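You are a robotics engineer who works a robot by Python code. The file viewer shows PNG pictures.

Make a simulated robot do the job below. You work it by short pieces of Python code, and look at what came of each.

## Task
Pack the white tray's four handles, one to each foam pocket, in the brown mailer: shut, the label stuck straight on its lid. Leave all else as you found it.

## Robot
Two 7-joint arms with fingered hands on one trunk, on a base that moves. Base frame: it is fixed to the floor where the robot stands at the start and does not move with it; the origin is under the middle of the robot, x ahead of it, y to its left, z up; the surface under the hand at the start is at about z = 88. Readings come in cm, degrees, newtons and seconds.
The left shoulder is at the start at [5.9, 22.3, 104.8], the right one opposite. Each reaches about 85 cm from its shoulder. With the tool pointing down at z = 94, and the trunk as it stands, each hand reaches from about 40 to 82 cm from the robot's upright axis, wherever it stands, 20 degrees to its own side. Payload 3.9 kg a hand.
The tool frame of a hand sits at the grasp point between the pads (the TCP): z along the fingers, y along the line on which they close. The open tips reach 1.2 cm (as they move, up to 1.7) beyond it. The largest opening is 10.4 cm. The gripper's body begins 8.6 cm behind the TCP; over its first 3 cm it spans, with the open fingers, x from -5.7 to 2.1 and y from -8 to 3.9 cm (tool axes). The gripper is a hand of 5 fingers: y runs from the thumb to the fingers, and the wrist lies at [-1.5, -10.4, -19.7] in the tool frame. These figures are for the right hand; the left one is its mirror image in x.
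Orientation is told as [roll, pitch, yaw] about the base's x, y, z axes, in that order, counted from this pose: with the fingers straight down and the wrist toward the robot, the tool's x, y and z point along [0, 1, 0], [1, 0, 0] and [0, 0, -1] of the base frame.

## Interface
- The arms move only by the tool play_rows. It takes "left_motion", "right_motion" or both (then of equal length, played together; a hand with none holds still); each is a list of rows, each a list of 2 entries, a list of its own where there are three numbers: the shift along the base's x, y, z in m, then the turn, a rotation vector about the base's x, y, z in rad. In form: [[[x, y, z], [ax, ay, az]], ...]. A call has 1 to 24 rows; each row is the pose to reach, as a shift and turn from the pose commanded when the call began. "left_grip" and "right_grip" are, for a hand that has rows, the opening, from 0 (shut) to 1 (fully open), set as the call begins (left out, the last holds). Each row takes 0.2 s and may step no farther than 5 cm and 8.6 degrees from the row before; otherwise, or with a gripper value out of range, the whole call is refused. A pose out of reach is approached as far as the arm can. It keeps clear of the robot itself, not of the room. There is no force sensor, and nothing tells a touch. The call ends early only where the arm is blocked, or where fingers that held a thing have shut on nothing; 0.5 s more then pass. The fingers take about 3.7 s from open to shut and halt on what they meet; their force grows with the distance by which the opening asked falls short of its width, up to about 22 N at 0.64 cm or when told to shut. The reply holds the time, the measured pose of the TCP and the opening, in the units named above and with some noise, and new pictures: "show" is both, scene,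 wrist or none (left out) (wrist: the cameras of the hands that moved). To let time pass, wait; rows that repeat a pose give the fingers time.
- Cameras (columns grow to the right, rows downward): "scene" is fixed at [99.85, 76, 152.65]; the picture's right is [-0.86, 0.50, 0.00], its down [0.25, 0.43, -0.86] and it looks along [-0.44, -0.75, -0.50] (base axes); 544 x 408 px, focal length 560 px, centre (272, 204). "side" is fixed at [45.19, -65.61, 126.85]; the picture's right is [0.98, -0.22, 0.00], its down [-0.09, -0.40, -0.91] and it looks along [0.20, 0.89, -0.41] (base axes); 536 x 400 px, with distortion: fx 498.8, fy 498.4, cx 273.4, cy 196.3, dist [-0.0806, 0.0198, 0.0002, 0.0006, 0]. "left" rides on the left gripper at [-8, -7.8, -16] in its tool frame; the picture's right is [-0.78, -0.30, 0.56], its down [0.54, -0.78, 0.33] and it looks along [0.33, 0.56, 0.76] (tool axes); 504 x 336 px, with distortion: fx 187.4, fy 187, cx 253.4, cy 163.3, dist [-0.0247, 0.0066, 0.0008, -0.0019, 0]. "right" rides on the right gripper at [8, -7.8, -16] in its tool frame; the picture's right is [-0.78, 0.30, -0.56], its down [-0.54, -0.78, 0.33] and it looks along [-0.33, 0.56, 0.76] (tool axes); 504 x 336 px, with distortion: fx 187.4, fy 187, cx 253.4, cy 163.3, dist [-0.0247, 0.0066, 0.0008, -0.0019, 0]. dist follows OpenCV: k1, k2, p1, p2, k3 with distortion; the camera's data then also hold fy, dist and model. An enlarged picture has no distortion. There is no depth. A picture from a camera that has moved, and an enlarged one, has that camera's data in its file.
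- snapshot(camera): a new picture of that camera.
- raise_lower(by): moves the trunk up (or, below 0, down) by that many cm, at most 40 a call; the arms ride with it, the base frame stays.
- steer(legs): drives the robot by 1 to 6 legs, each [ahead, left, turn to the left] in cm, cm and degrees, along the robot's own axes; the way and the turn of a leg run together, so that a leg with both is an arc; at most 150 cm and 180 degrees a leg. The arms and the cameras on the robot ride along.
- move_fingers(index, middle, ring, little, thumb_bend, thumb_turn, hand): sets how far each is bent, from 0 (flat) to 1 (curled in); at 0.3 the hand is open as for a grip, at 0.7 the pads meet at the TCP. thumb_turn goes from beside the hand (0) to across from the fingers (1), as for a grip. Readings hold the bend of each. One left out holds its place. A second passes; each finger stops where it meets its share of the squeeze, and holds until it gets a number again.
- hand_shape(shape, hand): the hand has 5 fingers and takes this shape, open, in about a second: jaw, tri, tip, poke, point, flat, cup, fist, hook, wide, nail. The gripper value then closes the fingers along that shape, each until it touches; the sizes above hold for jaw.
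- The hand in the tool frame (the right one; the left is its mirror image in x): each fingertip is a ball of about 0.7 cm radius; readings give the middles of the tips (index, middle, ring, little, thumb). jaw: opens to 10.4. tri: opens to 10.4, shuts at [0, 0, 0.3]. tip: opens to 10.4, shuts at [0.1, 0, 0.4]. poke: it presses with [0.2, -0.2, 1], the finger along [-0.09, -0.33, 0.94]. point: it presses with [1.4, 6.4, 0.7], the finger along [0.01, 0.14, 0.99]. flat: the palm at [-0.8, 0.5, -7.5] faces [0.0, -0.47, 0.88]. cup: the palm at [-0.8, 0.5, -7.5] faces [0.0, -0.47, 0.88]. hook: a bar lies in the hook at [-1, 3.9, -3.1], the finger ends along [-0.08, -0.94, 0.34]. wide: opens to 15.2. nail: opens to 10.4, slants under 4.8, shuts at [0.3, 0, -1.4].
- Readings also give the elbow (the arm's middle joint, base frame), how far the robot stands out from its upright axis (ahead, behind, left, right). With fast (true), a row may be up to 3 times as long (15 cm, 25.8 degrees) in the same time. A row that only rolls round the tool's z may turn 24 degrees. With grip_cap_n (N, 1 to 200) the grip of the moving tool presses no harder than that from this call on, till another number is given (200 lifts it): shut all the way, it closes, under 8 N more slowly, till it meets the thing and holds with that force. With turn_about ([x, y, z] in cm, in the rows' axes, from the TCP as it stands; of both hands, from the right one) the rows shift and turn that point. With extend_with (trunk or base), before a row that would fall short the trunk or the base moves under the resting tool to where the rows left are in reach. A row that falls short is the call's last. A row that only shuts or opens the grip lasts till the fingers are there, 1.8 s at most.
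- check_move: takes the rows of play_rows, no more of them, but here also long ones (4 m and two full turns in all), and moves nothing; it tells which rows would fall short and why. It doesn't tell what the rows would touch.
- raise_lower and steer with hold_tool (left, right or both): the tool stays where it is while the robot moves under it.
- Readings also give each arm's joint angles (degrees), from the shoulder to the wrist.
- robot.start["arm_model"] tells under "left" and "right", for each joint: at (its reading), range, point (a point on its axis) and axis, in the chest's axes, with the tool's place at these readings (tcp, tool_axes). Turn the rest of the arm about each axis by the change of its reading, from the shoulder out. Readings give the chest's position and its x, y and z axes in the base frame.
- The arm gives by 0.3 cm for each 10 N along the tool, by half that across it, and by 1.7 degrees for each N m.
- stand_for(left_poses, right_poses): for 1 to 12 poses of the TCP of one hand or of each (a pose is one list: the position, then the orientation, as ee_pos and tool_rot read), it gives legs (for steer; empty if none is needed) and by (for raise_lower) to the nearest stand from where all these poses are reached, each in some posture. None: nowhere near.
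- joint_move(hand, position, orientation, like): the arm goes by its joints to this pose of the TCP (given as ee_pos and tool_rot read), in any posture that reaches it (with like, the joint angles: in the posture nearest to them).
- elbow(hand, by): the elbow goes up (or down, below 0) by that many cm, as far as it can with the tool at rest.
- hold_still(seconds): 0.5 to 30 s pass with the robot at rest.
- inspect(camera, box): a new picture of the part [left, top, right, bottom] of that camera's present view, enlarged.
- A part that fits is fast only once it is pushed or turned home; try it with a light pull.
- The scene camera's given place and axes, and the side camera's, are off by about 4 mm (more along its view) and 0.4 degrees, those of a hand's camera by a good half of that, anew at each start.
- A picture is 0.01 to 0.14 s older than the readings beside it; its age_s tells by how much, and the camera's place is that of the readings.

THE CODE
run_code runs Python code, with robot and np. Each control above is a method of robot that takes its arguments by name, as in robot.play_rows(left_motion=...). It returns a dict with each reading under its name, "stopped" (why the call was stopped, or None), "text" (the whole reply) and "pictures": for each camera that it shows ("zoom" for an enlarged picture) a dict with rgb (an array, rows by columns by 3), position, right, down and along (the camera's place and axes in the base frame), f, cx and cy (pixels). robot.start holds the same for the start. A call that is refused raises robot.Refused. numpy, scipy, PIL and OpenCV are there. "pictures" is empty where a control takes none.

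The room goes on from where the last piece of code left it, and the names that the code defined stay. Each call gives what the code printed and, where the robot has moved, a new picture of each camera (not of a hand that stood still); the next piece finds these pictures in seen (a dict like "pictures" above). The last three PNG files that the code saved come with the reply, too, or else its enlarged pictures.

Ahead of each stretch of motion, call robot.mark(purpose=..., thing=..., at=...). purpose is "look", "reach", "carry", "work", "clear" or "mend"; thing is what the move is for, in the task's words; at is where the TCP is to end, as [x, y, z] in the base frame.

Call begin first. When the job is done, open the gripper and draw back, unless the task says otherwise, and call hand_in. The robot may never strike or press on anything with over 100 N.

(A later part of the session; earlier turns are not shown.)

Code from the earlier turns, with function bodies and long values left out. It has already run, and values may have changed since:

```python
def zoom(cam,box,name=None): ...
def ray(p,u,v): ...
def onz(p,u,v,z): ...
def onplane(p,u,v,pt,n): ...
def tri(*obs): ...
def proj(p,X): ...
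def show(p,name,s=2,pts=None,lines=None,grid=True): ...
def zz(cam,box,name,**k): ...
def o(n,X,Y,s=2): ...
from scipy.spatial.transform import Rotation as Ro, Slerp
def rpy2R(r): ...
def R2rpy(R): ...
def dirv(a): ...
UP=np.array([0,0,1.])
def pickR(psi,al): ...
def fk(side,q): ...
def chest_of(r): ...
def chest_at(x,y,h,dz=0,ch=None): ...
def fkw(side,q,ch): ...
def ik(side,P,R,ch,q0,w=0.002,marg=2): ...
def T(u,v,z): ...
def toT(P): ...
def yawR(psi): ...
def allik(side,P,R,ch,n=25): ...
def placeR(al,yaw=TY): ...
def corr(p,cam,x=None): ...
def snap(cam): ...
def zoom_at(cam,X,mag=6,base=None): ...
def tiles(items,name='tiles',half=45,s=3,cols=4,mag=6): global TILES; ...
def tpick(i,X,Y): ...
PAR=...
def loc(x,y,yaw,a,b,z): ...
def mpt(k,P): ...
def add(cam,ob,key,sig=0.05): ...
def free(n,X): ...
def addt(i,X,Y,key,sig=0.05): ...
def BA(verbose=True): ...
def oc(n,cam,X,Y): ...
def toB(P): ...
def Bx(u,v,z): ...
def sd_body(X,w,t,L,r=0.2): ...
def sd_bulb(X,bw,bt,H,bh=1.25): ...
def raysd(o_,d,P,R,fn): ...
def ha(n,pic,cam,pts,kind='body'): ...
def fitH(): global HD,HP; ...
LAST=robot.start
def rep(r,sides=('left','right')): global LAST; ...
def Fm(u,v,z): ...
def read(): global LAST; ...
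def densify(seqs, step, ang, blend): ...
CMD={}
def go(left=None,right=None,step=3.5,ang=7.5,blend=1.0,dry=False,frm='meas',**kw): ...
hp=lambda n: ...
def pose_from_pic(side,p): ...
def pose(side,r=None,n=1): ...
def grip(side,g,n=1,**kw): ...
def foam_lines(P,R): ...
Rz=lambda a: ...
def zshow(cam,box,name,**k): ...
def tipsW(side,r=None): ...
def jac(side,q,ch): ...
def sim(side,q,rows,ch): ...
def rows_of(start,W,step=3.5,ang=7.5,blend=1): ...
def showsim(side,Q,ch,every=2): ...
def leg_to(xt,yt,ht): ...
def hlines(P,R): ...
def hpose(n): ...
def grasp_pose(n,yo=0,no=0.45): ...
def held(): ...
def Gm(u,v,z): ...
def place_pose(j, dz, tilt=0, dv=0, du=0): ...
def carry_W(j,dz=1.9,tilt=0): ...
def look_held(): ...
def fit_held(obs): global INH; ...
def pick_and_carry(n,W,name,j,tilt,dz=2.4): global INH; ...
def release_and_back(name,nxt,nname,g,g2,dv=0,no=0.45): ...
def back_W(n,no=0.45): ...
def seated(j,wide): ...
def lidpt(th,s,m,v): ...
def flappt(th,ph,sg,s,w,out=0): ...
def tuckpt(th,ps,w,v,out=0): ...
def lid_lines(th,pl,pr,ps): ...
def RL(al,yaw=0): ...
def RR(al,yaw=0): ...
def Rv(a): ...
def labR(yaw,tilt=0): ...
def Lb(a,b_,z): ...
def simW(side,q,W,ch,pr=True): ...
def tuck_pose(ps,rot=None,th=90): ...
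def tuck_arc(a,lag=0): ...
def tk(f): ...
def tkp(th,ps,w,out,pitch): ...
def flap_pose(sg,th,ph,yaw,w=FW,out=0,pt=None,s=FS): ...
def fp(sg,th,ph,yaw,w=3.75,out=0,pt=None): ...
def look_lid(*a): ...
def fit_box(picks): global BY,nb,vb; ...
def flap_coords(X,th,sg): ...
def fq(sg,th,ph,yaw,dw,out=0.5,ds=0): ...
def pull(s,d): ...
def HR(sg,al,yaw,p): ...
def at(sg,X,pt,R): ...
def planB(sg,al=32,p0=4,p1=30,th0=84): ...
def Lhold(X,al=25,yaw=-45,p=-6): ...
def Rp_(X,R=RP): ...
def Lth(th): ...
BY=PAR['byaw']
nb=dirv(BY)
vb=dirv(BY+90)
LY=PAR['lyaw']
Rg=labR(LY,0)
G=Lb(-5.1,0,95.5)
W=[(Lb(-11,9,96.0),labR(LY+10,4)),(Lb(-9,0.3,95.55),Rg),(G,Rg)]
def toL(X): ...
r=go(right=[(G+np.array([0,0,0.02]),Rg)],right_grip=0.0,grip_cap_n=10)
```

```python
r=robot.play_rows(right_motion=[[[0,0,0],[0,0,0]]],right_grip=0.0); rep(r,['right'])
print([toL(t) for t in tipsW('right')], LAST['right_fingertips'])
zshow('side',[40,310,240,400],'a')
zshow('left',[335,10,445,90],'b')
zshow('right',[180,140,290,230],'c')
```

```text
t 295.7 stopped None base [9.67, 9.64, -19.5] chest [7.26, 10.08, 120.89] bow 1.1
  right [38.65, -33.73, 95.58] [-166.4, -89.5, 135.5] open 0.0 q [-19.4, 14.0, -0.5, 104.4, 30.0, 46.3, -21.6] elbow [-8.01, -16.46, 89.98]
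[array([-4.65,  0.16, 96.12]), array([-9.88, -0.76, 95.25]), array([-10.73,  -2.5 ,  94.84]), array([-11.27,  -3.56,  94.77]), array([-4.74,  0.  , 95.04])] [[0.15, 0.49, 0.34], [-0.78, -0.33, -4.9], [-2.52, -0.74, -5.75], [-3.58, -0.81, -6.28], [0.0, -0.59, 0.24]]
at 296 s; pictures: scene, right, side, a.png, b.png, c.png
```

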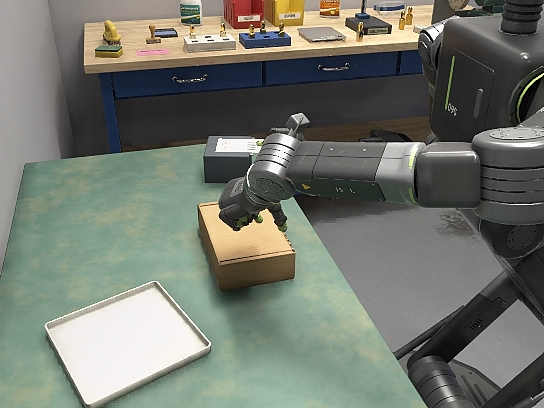

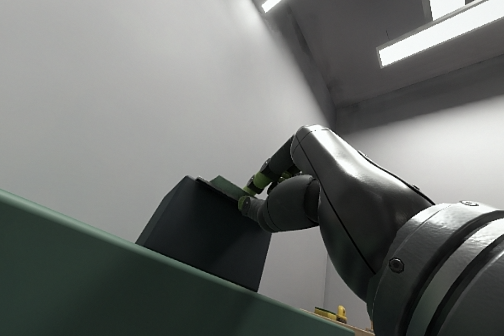

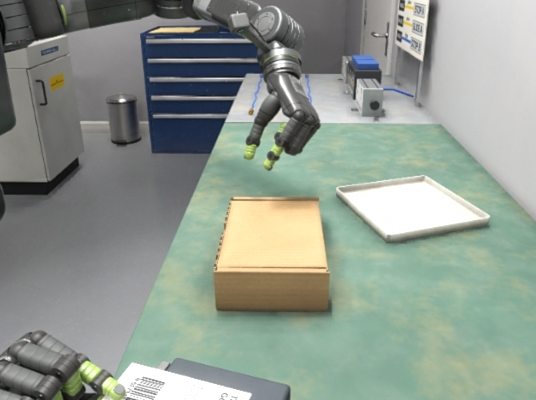

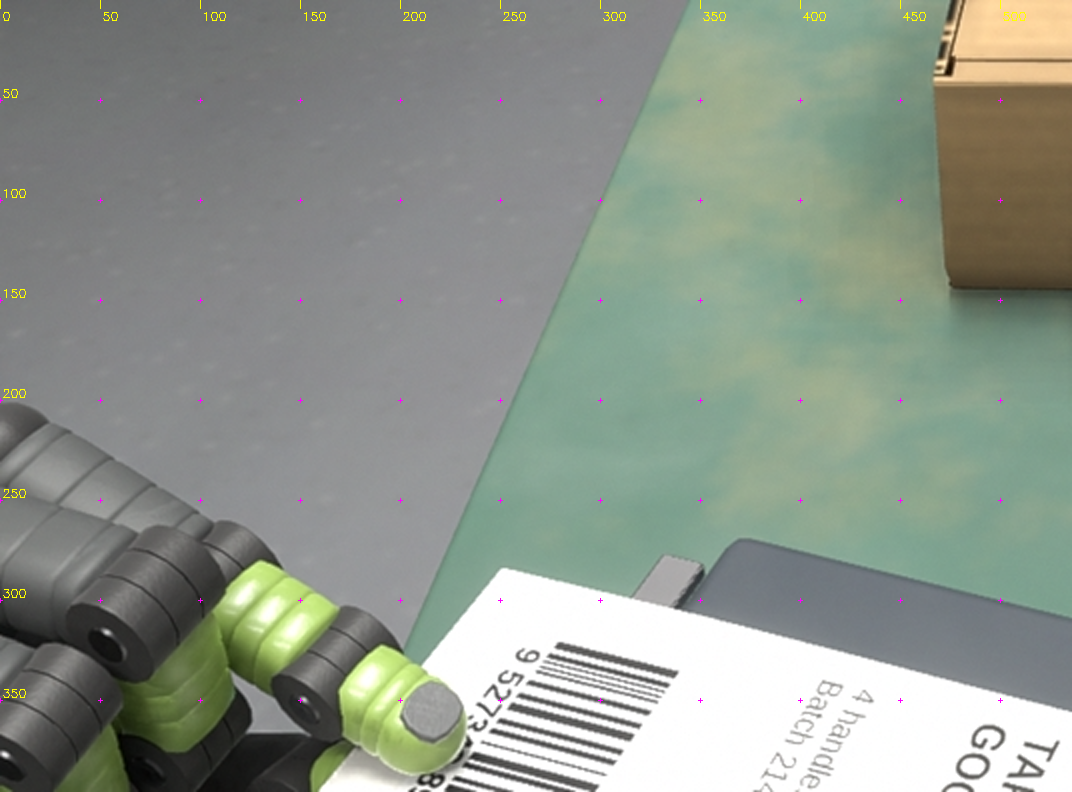

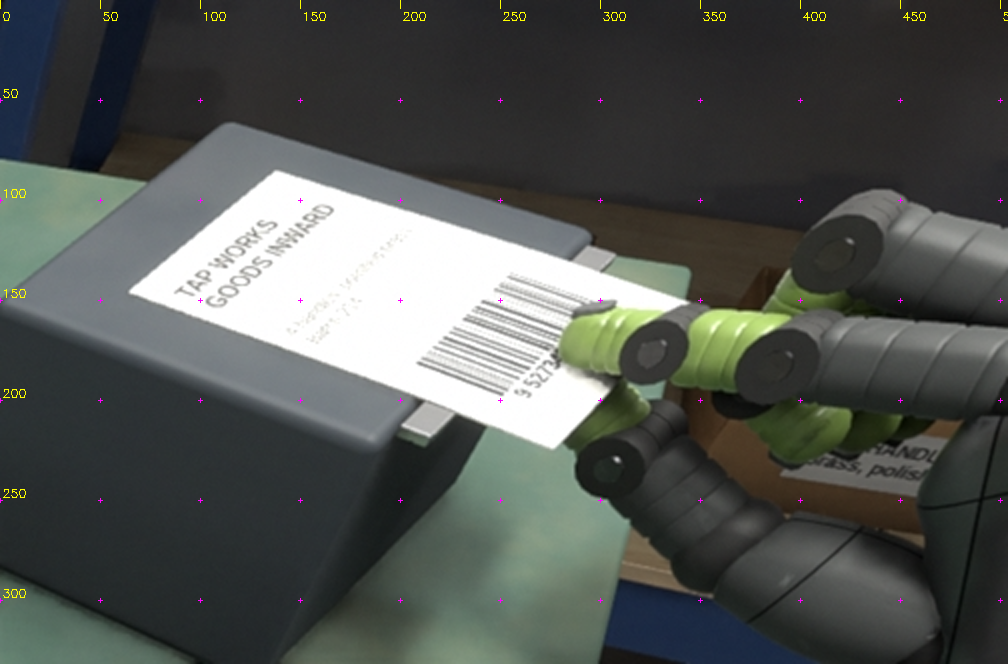

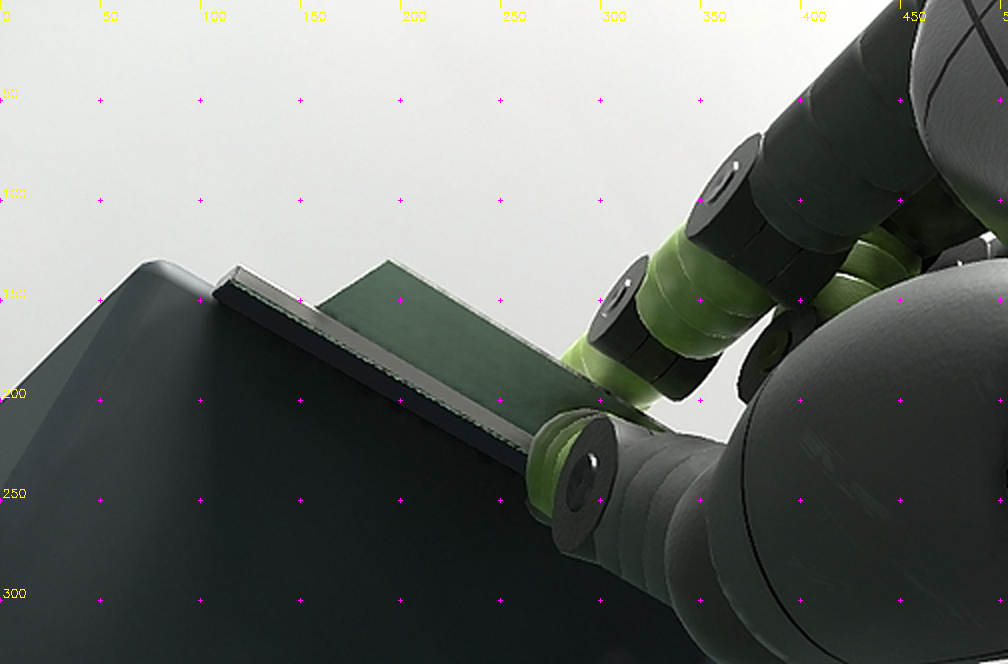

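```python
E=Lb(-8.1,0,97.5)
robot.mark(purpose="carry", thing="label", at=[float(x) for x in E])
r=go(right=[(Lb(-6.1,0,95.9),Rg),(E,Rg)],frm='cmd',step=0.5)
print([toL(t) for t in tipsW('right')], LAST['right_fingertips'])
zshow('side',[20,300,240,400],'a')
zshow('left',[335,5,465,95],'b')
zshow('right',[170,140,290,240],'c')
```

```text
t 297.9 stopped None base [9.67, 9.64, -19.5] chest [7.23, 10.08, 120.89] bow 1.1
  right [35.99, -32.15, 97.49] [-156.9, -89.7, 126.1] open 0.0 q [-25.4, 13.2, 0.7, 112.0, 30.2, 44.7, -22.9] elbow [-10.66, -15.26, 91.46]
  rows 9 err [-0.03 -0.04  0.06] [-0.37 -0.32 -0.12]
[array([-7.65,  0.21, 97.76]), array([-13.97,  -0.83,  97.3 ]), array([-14.62,  -2.65,  97.06]), array([-15.26,  -3.68,  96.9 ]), array([-7.79, -0.13, 96.88])] [[0.26, 0.2, 0.46], [-0.8, -0.22, -5.86], [-2.62, -0.46, -6.51], [-3.65, -0.61, -7.15], [-0.08, -0.68, 0.31]]
at 298 s; pictures: scene, right, side, a.png, b.png, c.png
```

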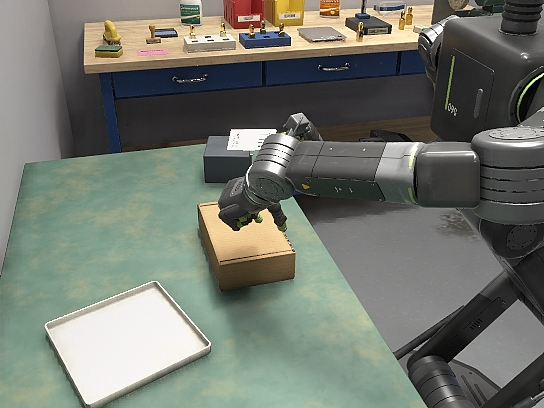

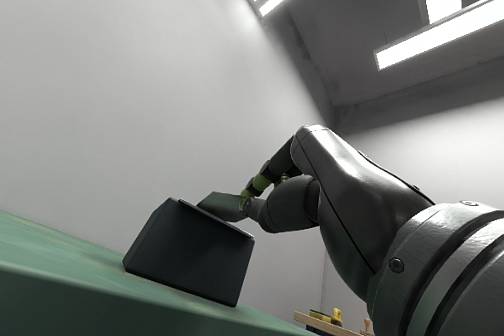

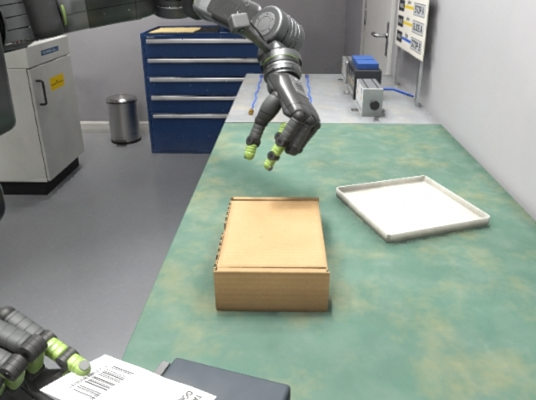

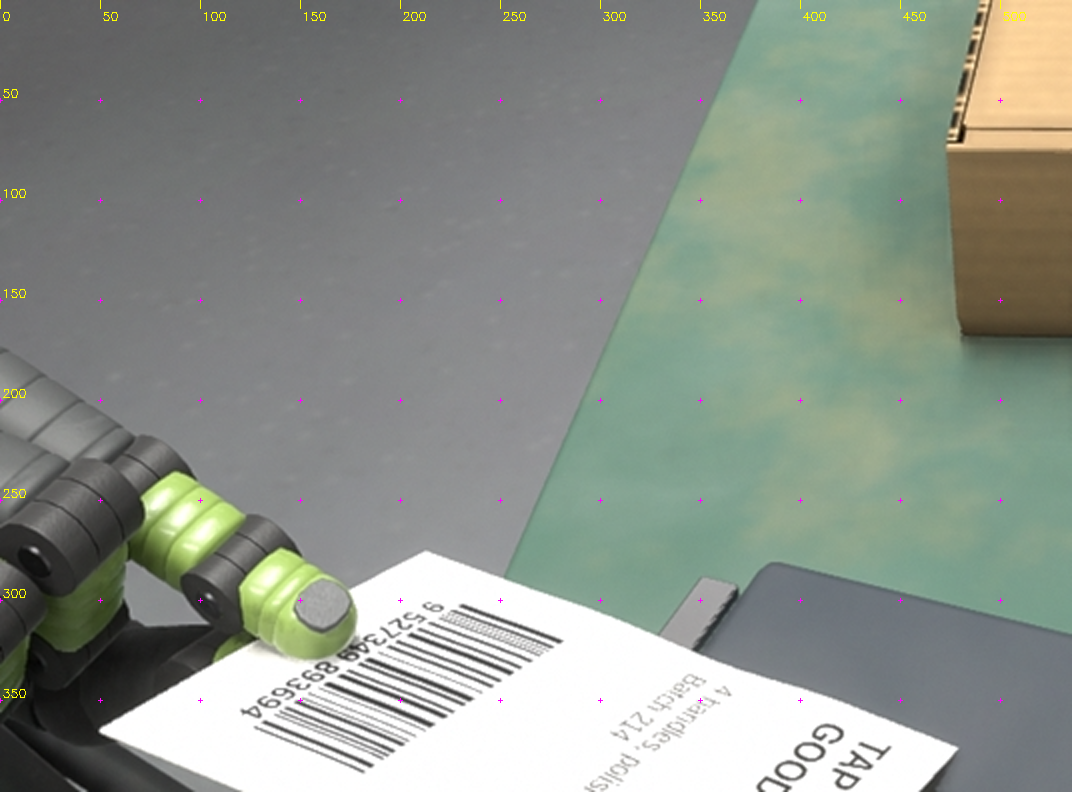

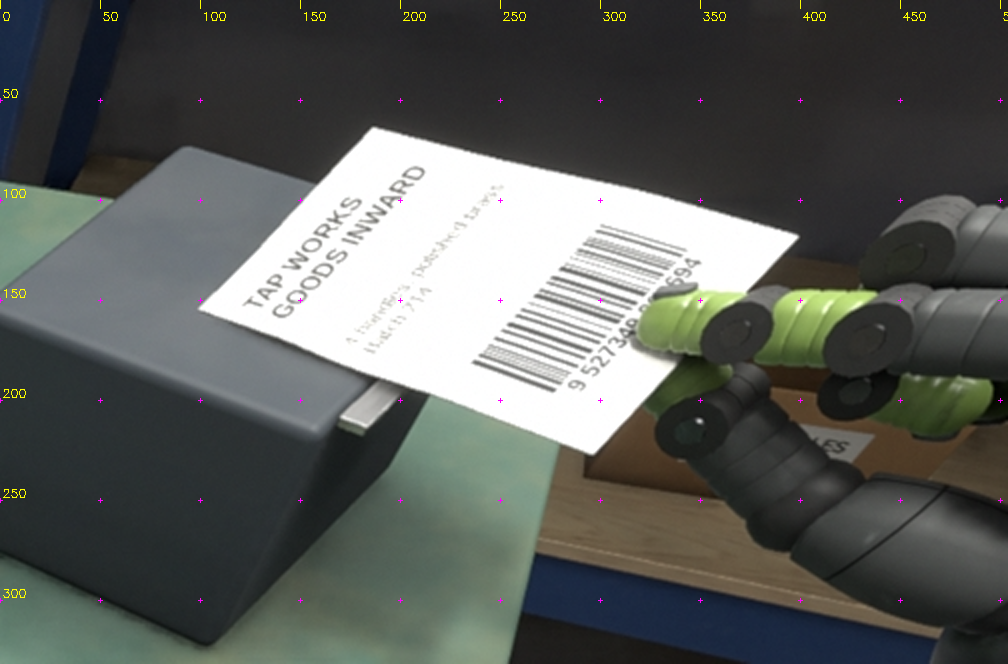

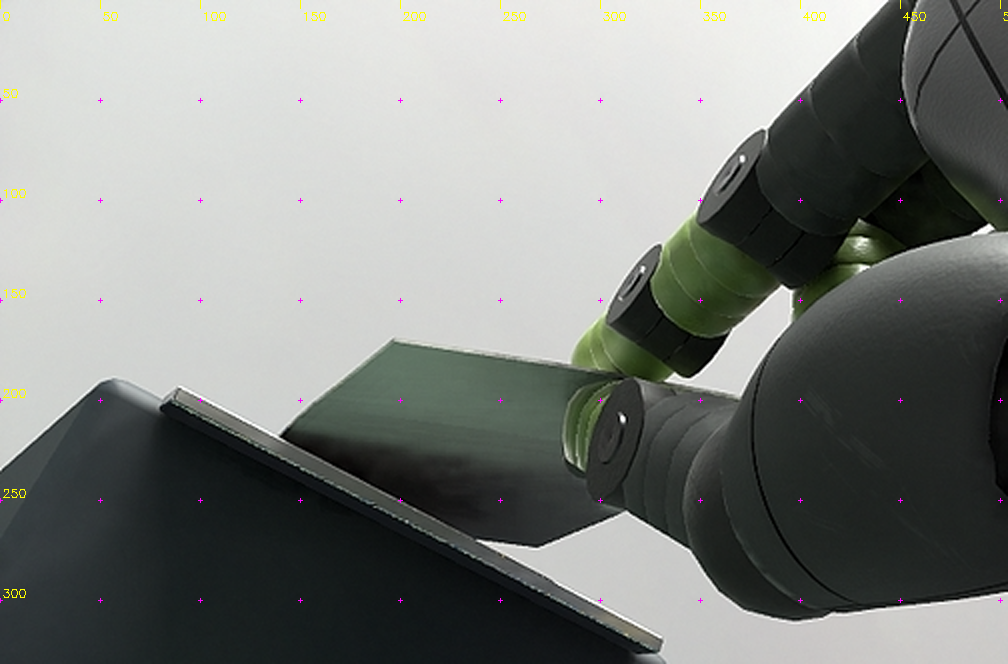

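```python
C=dict(NL=tri(oc('a','side',426,551),oc('b','left',595,455),oc('c','right',394,339)),
NR=tri(oc('a','side',99,731),oc('b','left',800,236)),
FL=tri(oc('a','side',958,748),oc('b','left',199,309)),
FR=tri(oc('b','left',373,127),oc('c','right',537,547)))
print(C)
```

```text
{'NL': (array([ 37.65, -28.74,  95.98]), [0.13, 0.07, 0.09]), 'NR': (array([ 33.52, -34.76,  98.35]), [0.07, 0.07]), 'FL': (array([ 46.93, -35.46,  95.6 ]), [0.05, 0.05]), 'FR': (array([ 42.82, -41.21,  97.86]), [0.03, 0.03])}
at 298 s; pictures: none, as the robot has not moved
```

```python
def labframe(C):
    c={k:(v[0] if isinstance(v,tuple) else v) for k,v in C.items()}
    a=(c['FL']+c['FR']-c['NL']-c['NR'])/2; b=(c['FL']+c['NL']-c['FR']-c['NR'])/2
    print('len',np.linalg.norm(a),np.linalg.norm(b),'ang',np.degrees(np.arccos(a@b/np.linalg.norm(a)/np.linalg.norm(b))))
    a/=np.linalg.norm(a); b/=np.linalg.norm(b)
    U,_,Vt=np.linalg.svd(np.stack([a,b,np.cross(a,b)],1)); F=U@Vt
    return (c['NL']+c['NR'])/2,F
N,F=labframe(C); P,R=pose('right')
Nt=R.T@(N-P); Ft=R.T@F
print('near mid in tool',Nt,'\n',Ft, Ro.from_matrix(F).as_euler('ZYX',degrees=True))
for k in C: print(k,toL(C[k][0]))
def handfor(Nw,yaw,pitch,roll=0):
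    Fw=Ro.from_euler('ZYX',[yaw,pitch,roll],degrees=True).as_matrix(); R=Fw@Ft.T; return Nw-R@Nt,R
for pitch,z in ((8,101),(16,97.2),(20,97.9)):
    P_,R_=handfor(Bx(5.7-11.4*np.cos(np.radians(pitch)),0,z),BY,pitch)
    print(pitch,'tcp',toB(P_),'cam',toT(P_+R_@np.array([8,-7.8,-16])),'wrist',toT(P_+R_@np.array([-1.5,-10.4,-19.7])),'body',toT(P_+R_@np.array([0,-8,-11.6])))
# thumb joint
print('thumb IP', R.T@(tri(oc('b','left',692,428),oc('c','right',618,437))[0]-P), tri(oc('b','left',692,428),oc('c','right',618,437))[1])
W=[handfor(Lb(-9.5,1.5,100),LY,5,-8),handfor(Lb(-8,10,102),LY+6,5),handfor(Bx(-5.7,-6,102),BY,6),handfor(Bx(-5.7,0,100.5),BY,10)]
r=go(right=W+[handfor(Bx(-5.2,0,97.2),BY,16)],dry=True)
```

```text
len 11.395417938803302 7.547638703594654 ang 89.64753031341611
near mid in tool [-0.01 -0.39 -0.51] 
 [[-0.08  0.95  0.3 ]
 [-0.05 -0.3   0.95]
 [ 1.    0.06  0.07]] [-35.5    2.13 -17.87]
NL [-8.37  3.58 95.98]
NR [-8.85 -3.7  98.35]
FL [ 3.04  2.55 95.6 ]
FR [ 2.44 -4.5  97.86]
8 tcp [ -5.05  -0.08 101.34] cam [35.82 18.08 97.55] wrist [32.37  9.57 92.42] body [40.57 10.87 94.58]
16 tcp [-4.68 -0.08 97.46] cam [35.83 18.08 96.06] wrist [31.7   9.56 91.47] body [40.12 10.86 92.47]
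20 tcp [-4.41 -0.08 98.12] cam [36.03 18.08 97.93] wrist [31.6   9.56 93.64] body [40.07 10.86 94.05]
thumb IP [ 0.8  -1.72 -1.7 ] [0.01, 0.01]
13 rows: every row is in reach
right fingertips at the last pose, as now bent (base frame): [[54.3, -4.3, 97.5], [48.0, -4.1, 98.1], [47.0, -5.5, 97.4], [46.1, -6.4, 97.1], [54.0, -4.3, 96.6]]
at 298 s; pictures: scene, side
```

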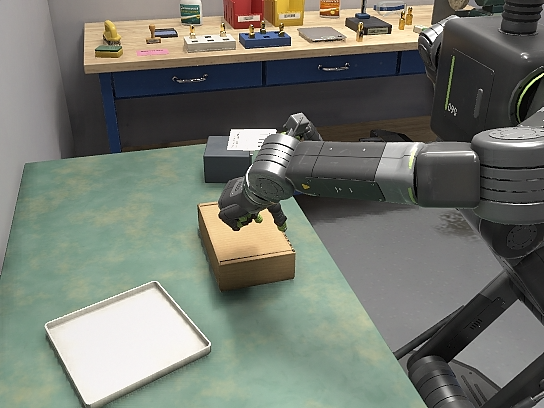

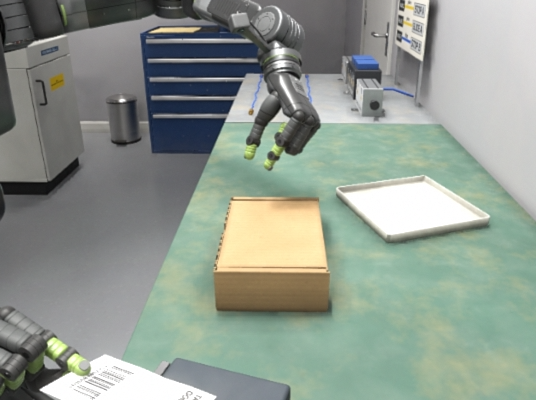

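```python
W=[handfor(Lb(-9.3,1.0,101),LY-2,0,-8),handfor(Lb(-8,10,103),LY+6,0),handfor(Bx(-5.9,-7,102.5),BY,2),handfor(Bx(-5.5,0,101.3),BY,5)]
robot.mark(purpose="carry", thing="label", at=[float(x) for x in W[-1][0]])
r=go(right=W,frm='cmd',step=2.0,ang=5,blend=2.0)
print([toB(t) for t in tipsW('right')], LAST['right_fingertips'])
zshow('side',[185,150,345,290],'a')
zshow('left',[200,70,380,220],'b')
zshow('right',[170,140,290,260],'c')
```

```text
t 303.0 stopped None base [9.67, 9.64, -19.5] chest [7.34, 10.29, 120.98] bow 1.1
  right [53.53, -4.26, 101.5] [87.1, -72.2, -97.2] open 0.0 q [1.9, -1.8, -41.6, 98.2, 51.6, 47.6, -48.8] elbow [6.24, -10.43, 88.24]
  rows 20 err [ 0.06 -0.14 -0.03] [-0.3  -0.29  0.05]
[array([ -4.44,   0.02, 101.9 ]), array([-10.69,  -1.27, 101.26]), array([-11.25,  -2.97, 100.49]), array([-11.83,  -3.95, 100.04]), array([ -4.77,   0.07, 100.92])] [[0.26, 0.2, 0.46], [-0.8, -0.22, -5.86], [-2.62, -0.46, -6.51], [-3.65, -0.61, -7.15], [0.03, -0.76, 0.14]]
at 303 s; pictures: scene, right, side, a.png, b.png, c.png
```

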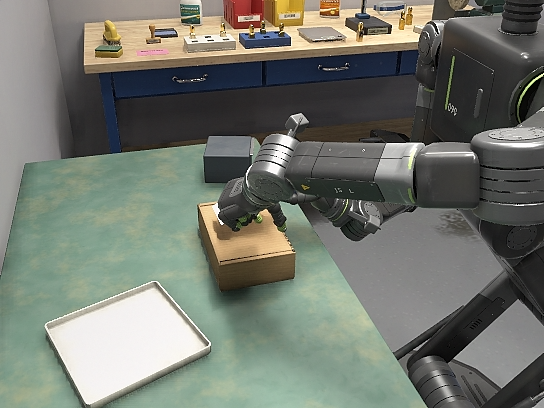

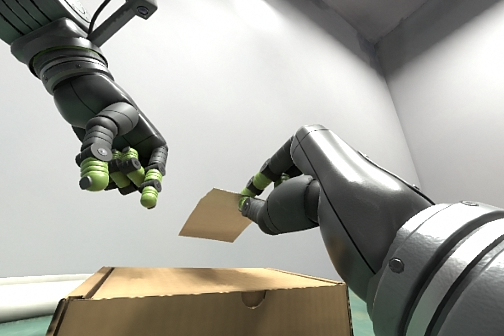

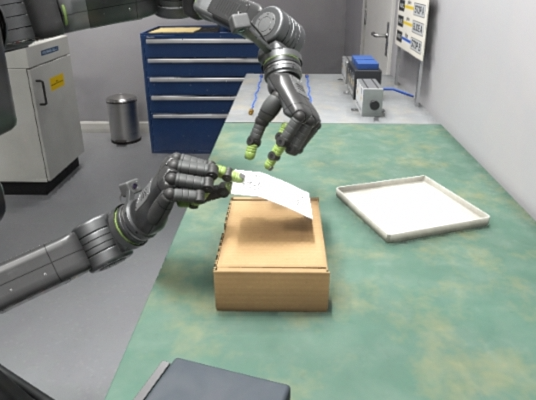

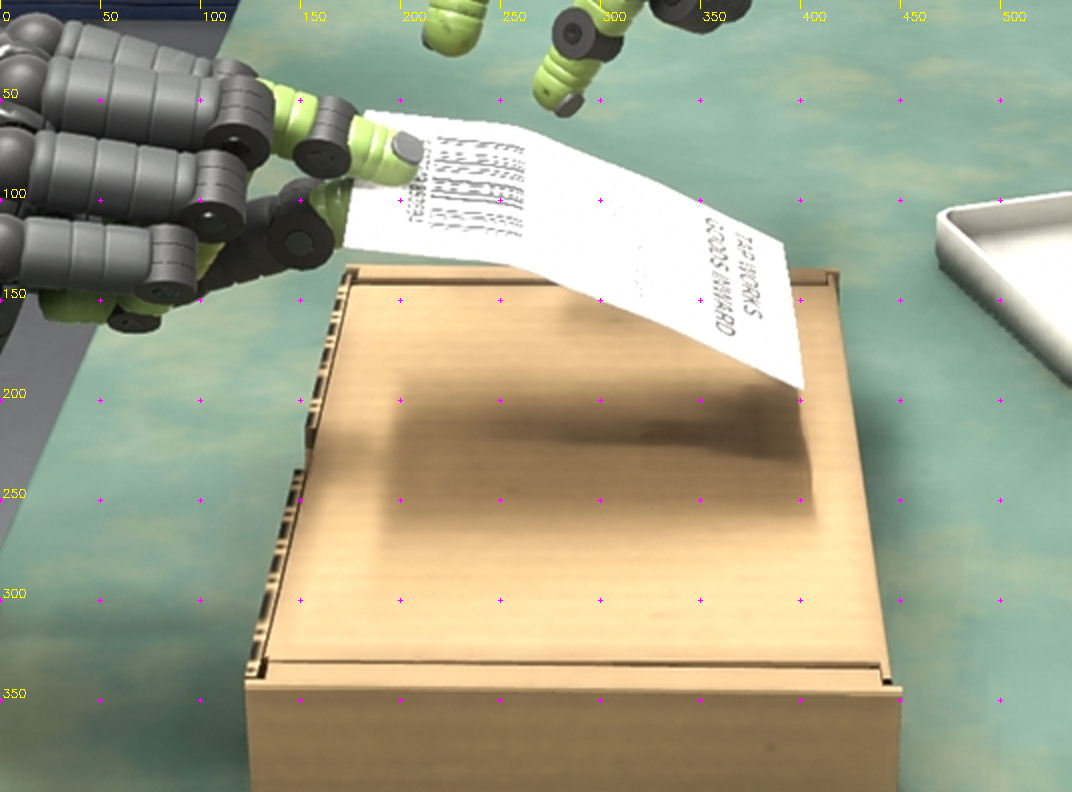

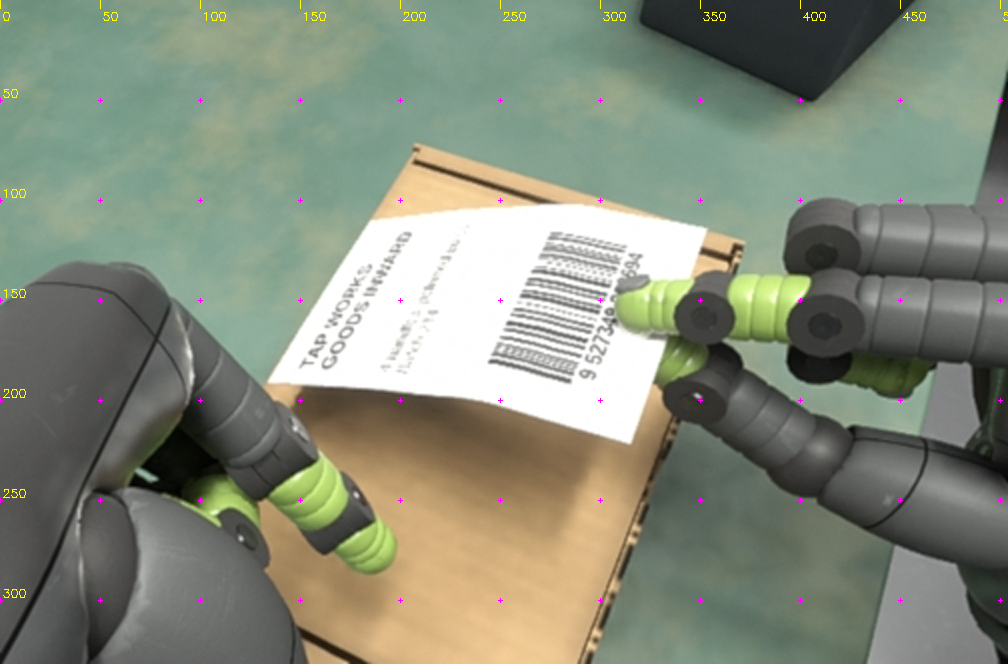

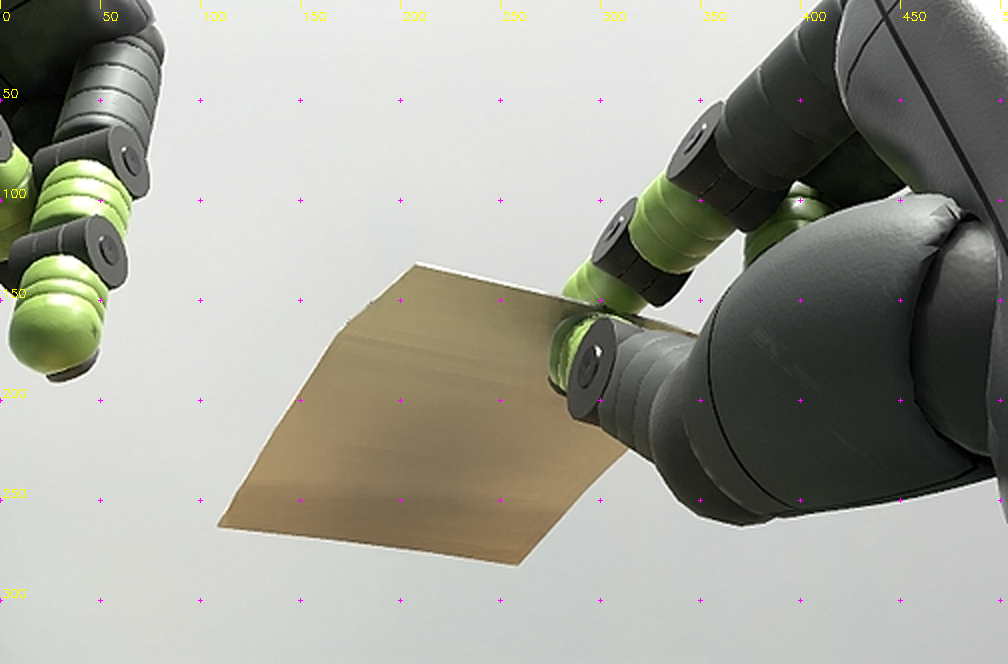

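```python
C=dict(NL=tri(oc('a','side',365,110),oc('b','left',631,443),oc('c','right',416,264)),
NR=tri(oc('a','side',343,246),oc('b','left',707,229)),
FL=tri(oc('a','side',783,243),oc('b','left',267,381),oc('c','right',218,525)),
FR=tri(oc('a','side',804,391),oc('b','left',371,221),oc('c','right',518,565)))
for k in C: print(k,toB(C[k][0]),C[k][1])
print('KL',toB(tri(oc('a','side',522,127),oc('b','left',489,402))[0]),'KR',toB(tri(oc('a','side',515,265),oc('b','left',570,203))[0]))
N,F=labframe(C); P,R=pose('right')
print(Ro.from_matrix(F).as_euler('ZYX',degrees=True)-[BY,0,0], 'Nt',R.T@(N-P))
print('box RBo by left',toB(onz(*oc('b','left',416,143),93.97)),'RFo',toB(onz(*oc('b','left',746,241),93.97)))
print('thumb IP', toB(tri(oc('b','left',695,396),oc('c','right',592,364))[0]))
print(LAST['left_fingertips'])
```

```text
NL [ -5.6    3.7  101.57] [0.09, 0.1, 0.07]
NR [ -5.42  -3.97 101.19] [0.07, 0.07]
FL [ 5.02  4.1  97.84] [0.09, 0.05, 0.1]
FR [ 5.19 -3.46 97.44] [0.11, 0.09, 0.13]
KL [ -1.85   3.69 101.04] KR [ -1.52  -3.91 100.7 ]
len 11.266430224343463 7.63025228940695 ang 89.92795178732331
[ 2.41 19.39  3.12] Nt [ 0.02 -0.28 -0.61]
box RBo by left [  6.91 -11.1   93.97] RFo [ -7.17 -11.08  93.97]
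thumb IP [ -6.72   0.98 100.31]
[[-0.16, 0.36, 0.44], [0.72, -0.28, -5.86], [2.48, -0.41, -6.51], [3.62, -0.45, -7.15], [0.37, -4.4, 0.26]]
at 303 s; pictures: none, as the robot has not moved
```

```python
def align(C):
    c={k:v[0] for k,v in C.items()}
    b=(c['FL']+c['NL']-c['FR']-c['NR']); b/=np.linalg.norm(b)
    ax=np.cross(b,vb); return Ro.from_rotvec(ax/np.linalg.norm(ax)*np.arcsin(np.linalg.norm(ax))).as_matrix(),(c['NL']+c['NR'])/2
A,N=align(C)
Pc,Rc=CMD['right']; Ntc=Rc.T@(N-Pc); RA=A@Rc
def hf(Nw,dp=0): 
    R=Rv(-dp)@RA; return Nw-R@Ntc,R
Nw=Bx(-4.85,0,98.3)
for k in C: print(k,toB(Nw+A@(C[k][0]-N)))
W=[hf(Nw)]
robot.mark(purpose="carry", thing="label", at=[float(x) for x in W[-1][0]])
r=go(right=W,frm='cmd',step=0.7,ang=2)
print([toB(t) for t in tipsW('right')], LAST['right_fingertips'])
zshow('side',[200,165,340,285],'a')
zshow('left',[220,85,360,205],'b')
zshow('right',[160,150,280,260],'c')
```

```text
NL [-4.85  3.84 98.29]
NR [-4.85 -3.84 98.31]
FL [ 5.78  3.8  94.55]
FR [ 5.77 -3.77 94.54]
t 304.8 stopped None base [9.67, 9.64, -19.5] chest [7.34, 10.29, 120.97] bow 1.1
  right [54.14, -4.37, 98.56] [85.0, -75.0, -96.7] open 0.0 q [3.7, -0.9, -43.2, 91.8, 50.2, 52.4, -47.5] elbow [7.26, -11.32, 88.34]
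  rows 6 err [ 0.02 -0.19  0.12] [ 0.05 -0.08 -0.09]
[array([-3.79,  0.1 , 98.95]), array([-10.09,  -1.05,  98.4 ]), array([-10.69,  -2.77,  97.71]), array([-11.3 ,  -3.75,  97.31]), array([-4.13,  0.12, 97.97])] [[0.26, 0.2, 0.46], [-0.8, -0.22, -5.86], [-2.62, -0.46, -6.51], [-3.65, -0.61, -7.15], [0.03, -0.76, 0.14]]
at 305 s; pictures: scene, right, side, a.png, b.png, c.png
```

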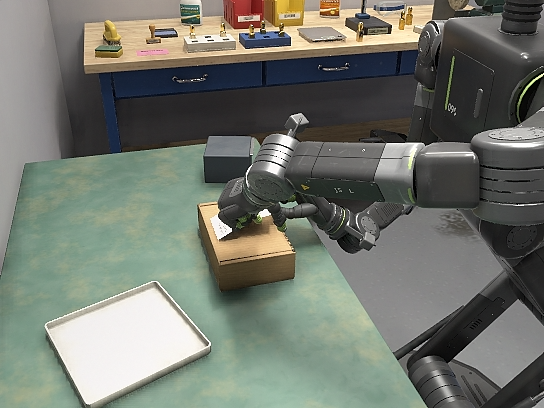

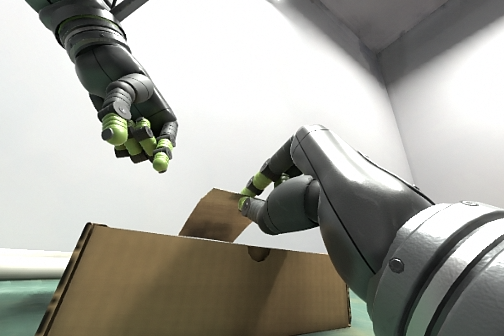

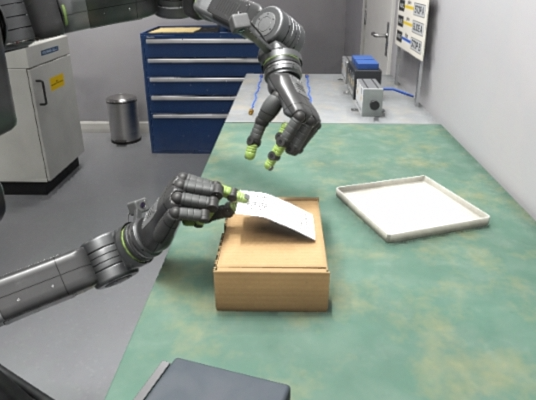

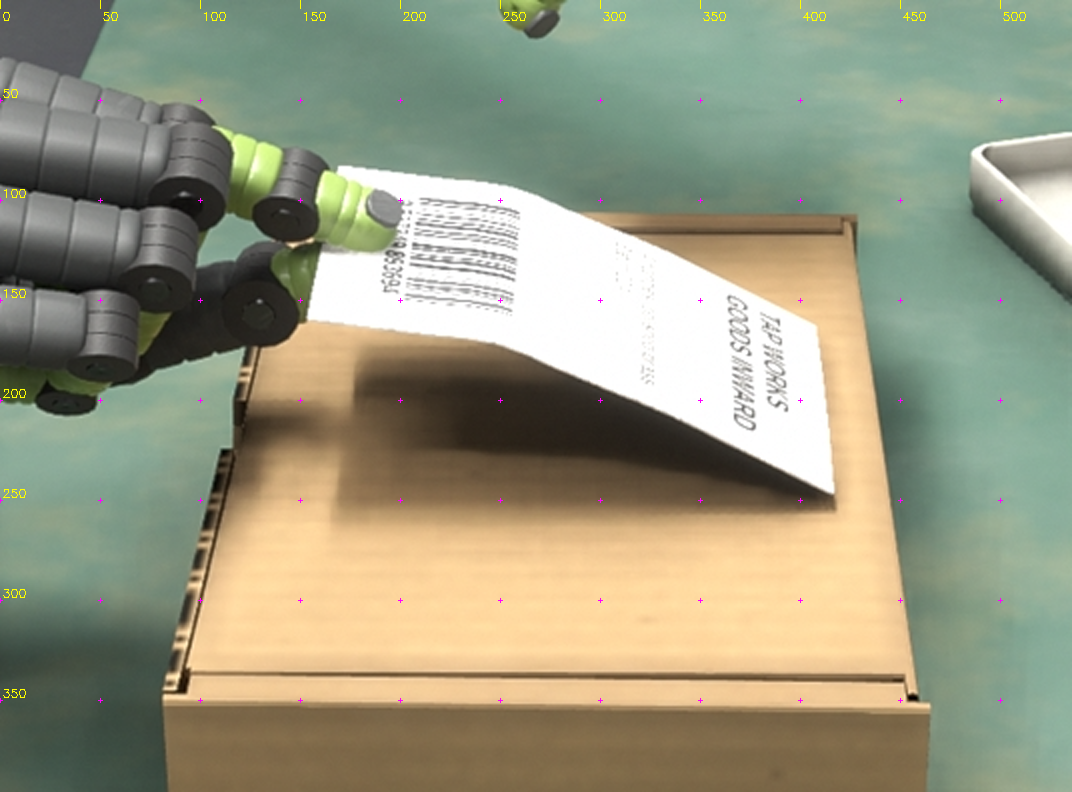

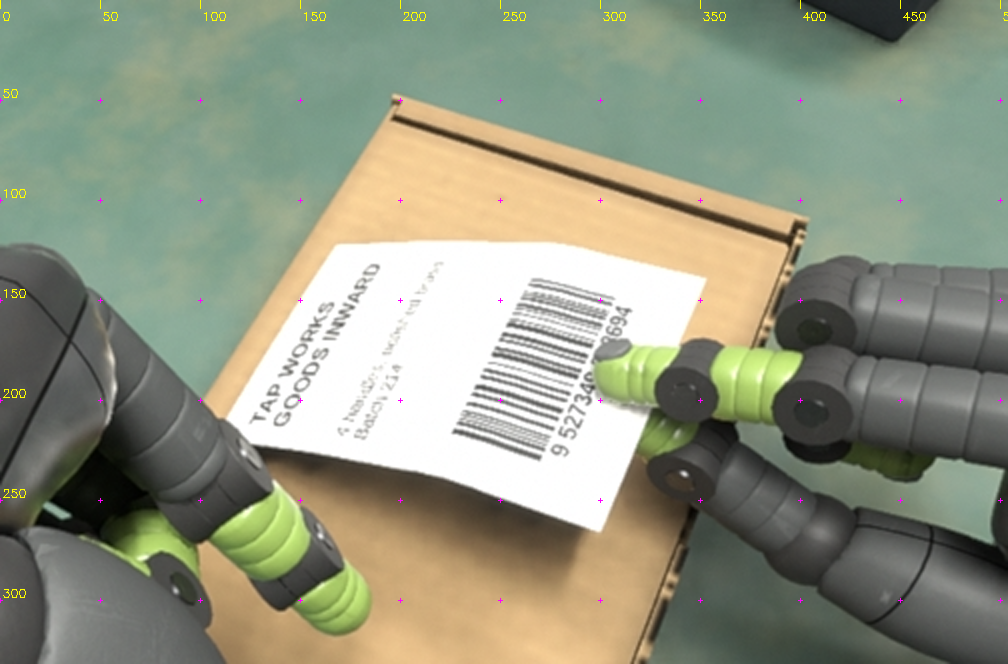

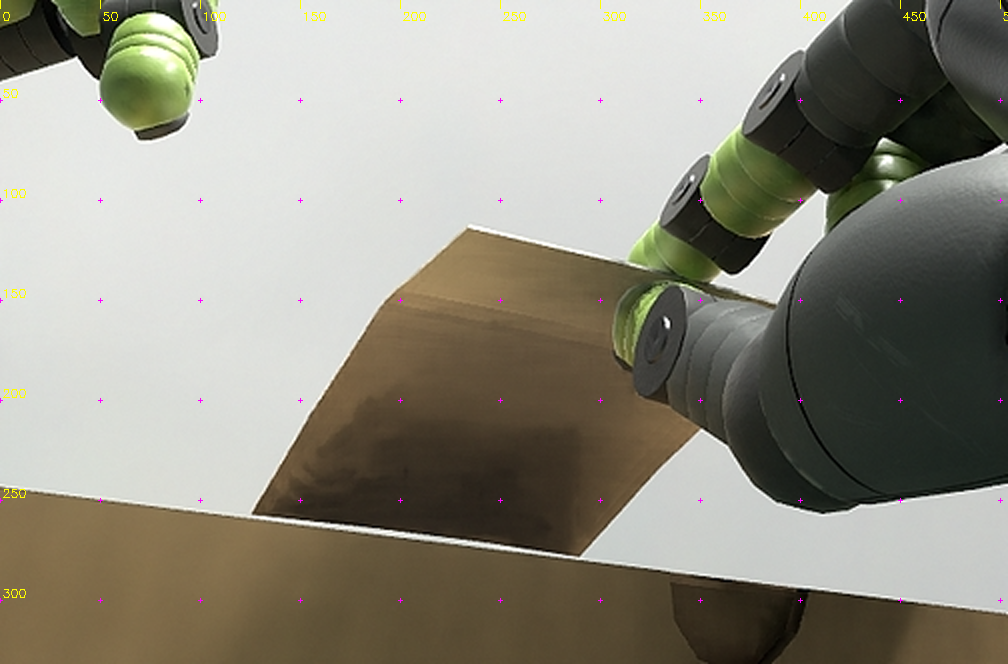

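```python
C=dict(NL=tri(oc('a','side',339,166),oc('b','left',600,532),oc('c','right',469,227)),
NR=tri(oc('a','side',306,320),oc('b','left',706,278)),
FL=tri(oc('a','side',816,326),oc('c','right',253,513)),
FR=tri(oc('a','side',834,495),oc('b','left',336,245),oc('c','right',580,556)))
for k in C: print(k,toB(C[k][0]),C[k][1])
N,F=labframe(C); print(Ro.from_matrix(F).as_euler('ZYX',degrees=True)-[BY,0,0])
TL=np.array(LAST['left_fingertips']); ch=chest_of(LAST); ql=np.array(LAST['left_joint angles'])
for al,yaw,p in ((25,-45,-6),(25,-45,-16),(25,-45,4),(35,-45,-6),(30,-60,-6),(30,-30,-10)):
    R=HR(1,al,yaw,p); B=np.stack([nb,vb,UP])
    print(al,yaw,p,'thumb',B@R@(TL[4]-TL[0]),'mid',B@R@(TL[1]-TL[0]),'z',B@R[:,2],'cam',B@R@np.array([-8,-7.8,-16]))
    simW('left',ql,[('far',[Lhold(Bx(4.3,0,94.7),al,yaw,p)]),('near',[Lhold(Bx(-4.3,0,94.7),al,yaw,p)])],ch)
```

```text
NL [-4.96  3.84 98.37] [0.13, 0.06, 0.11]
NR [-4.96 -3.88 98.3 ] [0.06, 0.06]
FL [ 5.69  3.77 94.6 ] [0.14, 0.14]
FR [ 5.64 -3.8  94.55] [0.15, 0.08, 0.18]
len 11.269127073558103 7.643770339302456 ang 89.88640759233658
[-0.02 19.49  0.5 ]
25 -45 -6 thumb [-2.96  3.76  0.25] mid [2.54 2.9  5.1 ] z [-0.39 -0.3  -0.87] cam [-3.96  5.17 18.4 ]
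  far      [  91.   26. -107.   68.  130.  -43.   -7.] marg j5 34 |q6|min 42 elb [ 41.  44. 120.] wr [ 63.  24. 112.]
  near     [  99.   34. -117.   93.  121.  -29.   10.] marg j3 30 |q6|min 29 elb [ 40.  48. 124.] wr [ 55.  24. 112.]
25 -45 -16 thumb [-2.87  3.76  0.76] mid [3.39 2.9  4.58] z [-0.54 -0.3  -0.79] cam [-0.7   5.17 18.8 ]
  far      [  89.   22. -105.   56.  137.  -55.   -9.] marg j5 27 |q6|min 45 elb [ 42.  41. 119.] wr [ 66.  24. 112.]
  near     [  94.   32. -112.   85.  131.  -40.    5.] marg j5 28 |q6|min 40 elb [ 40.  47. 122.] wr [ 58.  24. 112.]
25 -45 4 thumb [-2.96  3.76 -0.27] mid [1.62 2.9  5.46] z [-0.23 -0.3  -0.92] cam [-7.09  5.17 17.43]
  far      [  94.   30. -111.   78.  122.  -31.   -3.] marg j3 36 |q6|min 31 elb [ 41.  46. 122.] wr [ 60.  24. 112.]
  near     [ 107.   32. -128.  101.  108.  -14.   21.] marg j3 19 |q6|min 14 elb [ 39.  47. 128.] wr [ 52.  24. 112.]
35 -45 -6 thumb [-2.99  3.75  0.16] mid [3.08 3.52 4.36] z [-0.49 -0.41 -0.77] cam [-1.79  7.37 17.98]
  far      [  85.   26. -101.   61.  139.  -49.  -13.] marg j5 25 |q6|min 44 elb [ 41.  44. 118.] wr [ 65.  26. 110.]
  near     [  91.   36. -109.   88.  132.  -34.   -1.] marg j5 26 |q6|min 34 elb [ 39.  49. 120.] wr [ 56.  26. 110.]
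30 -60 -6 thumb [-1.91  4.4   0.09] mid [3.58 2.51 4.67] z [-0.52 -0.25 -0.82] cam [-1.09  7.29 18.07]
  far      [ 84.  18. -99.  46. 140. -64. -30.] marg j5 24 |q6|min 45 elb [ 42.  39. 117.] wr [ 68.  25. 111.]
  near     [  88.   32. -104.   79.  135.  -48.  -17.] marg j5 24 |q6|min 48 elb [ 40.  47. 119.] wr [ 60.  25. 111.]
30 -30 -10 thumb [-3.81  2.86  0.56] mid [2.25 3.71 4.7 ] z [-0.4  -0.43 -0.81] cam [-3.02  4.83 18.67]
  far      [  94.   29. -114.   75.  129.  -33.   14.] marg j3 33 |q6|min 33 elb [ 41.  45. 122.] wr [ 61.  25. 112.]
  near     [ 106.   32. -128.   98.  119.  -18.   33.] marg j3 19 |q6|min 18 elb [ 39.  47. 127.] wr [ 53.  25. 112.]
at 305 s; pictures: none, as the robot has not moved
```

```python
A,N=align(C)
Pc,Rc=CMD['right']; Ntc=Rc.T@(N-Pc); RA=A@Rc
def LP(u,v,z,p=-16): return Lhold(Bx(u,v,z),25,-45,p)
WR=[hf(Bx(-4.96,0,97.75)),hf(Bx(-5.34,0,97.0),6),hf(Bx(-5.44,0,96.25),13)]
WL=[LP(0.9,5.3,100.3,-9),LP(2.8,2.3,99.3,-13),LP(4.3,0,97.2)]
go(left=WL,right=WR,dry=True,frm='cmd')
robot.mark(purpose="carry", thing="label", at=[float(x) for x in WR[-1][0]])
r=go(left=WL,right=WR,frm='cmd',step=1.1,ang=2.5,blend=0.3)
print([toB(t) for t in tipsW('right')], [toB(t) for t in tipsW('left')])
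zshow('side',[200,165,340,285],'a')
zshow('left',[220,130,380,280],'b')
zshow('scene',[190,180,300,270],'c')
```

```text
5 rows: every row is in reach
left fingertips at the last pose, as now bent (base frame): [[62.6, -6.1, 97.3], [66.7, -4.1, 101.8], [68.0, -3.0, 101.3], [69.0, -2.2, 101.2], [60.6, -1.7, 98.0]]
right fingertips at the last pose, as now bent (base frame): [[54.2, -4.2, 96.4], [47.9, -3.8, 97.3], [46.8, -5.3, 96.7], [46.0, -6.2, 96.5], [53.8, -4.0, 95.5]]
t 308.1 stopped None base [9.67, 9.64, -19.5] chest [7.41, 10.14, 121.03] bow 1.1
  left [62.87, -5.56, 97.46] [-36.3, 11.4, -59.6] open 3.35 q [90.8, 23.0, -103.6, 58.7, 135.4, -55.9, -5.4] elbow [51.33, 30.07, 120.59]
  right [53.77, -4.21, 96.18] [45.3, -69.5, -58.4] open 0.0 q [-0.7, -1.1, -42.2, 99.7, 66.2, 43.4, -64.7] elbow [4.79, -10.34, 88.06]
  rows 11 err [ 0.05  0.06 -0.09] [ 0.15 -0.14  0.08]
  rows 11 err [ 0.02 -0.2  -0.01] [-0.13 -0.06  0.03]
[array([-4.16,  0.18, 96.55]), array([-10.44,  -1.07,  97.36]), array([-11.16,  -2.81,  96.84]), array([-11.84,  -3.79,  96.6 ]), array([-4.61,  0.22, 95.47])] [array([ 4.22,  0.16, 97.2 ]), array([  7.6 ,   3.05, 101.8 ]), array([  8.73,   4.47, 101.31]), array([  9.62,   5.42, 101.17]), array([ 1.34,  3.92, 97.97])]
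at 308 s; pictures: scene, right, left, side, a.png, b.png, c.png
```

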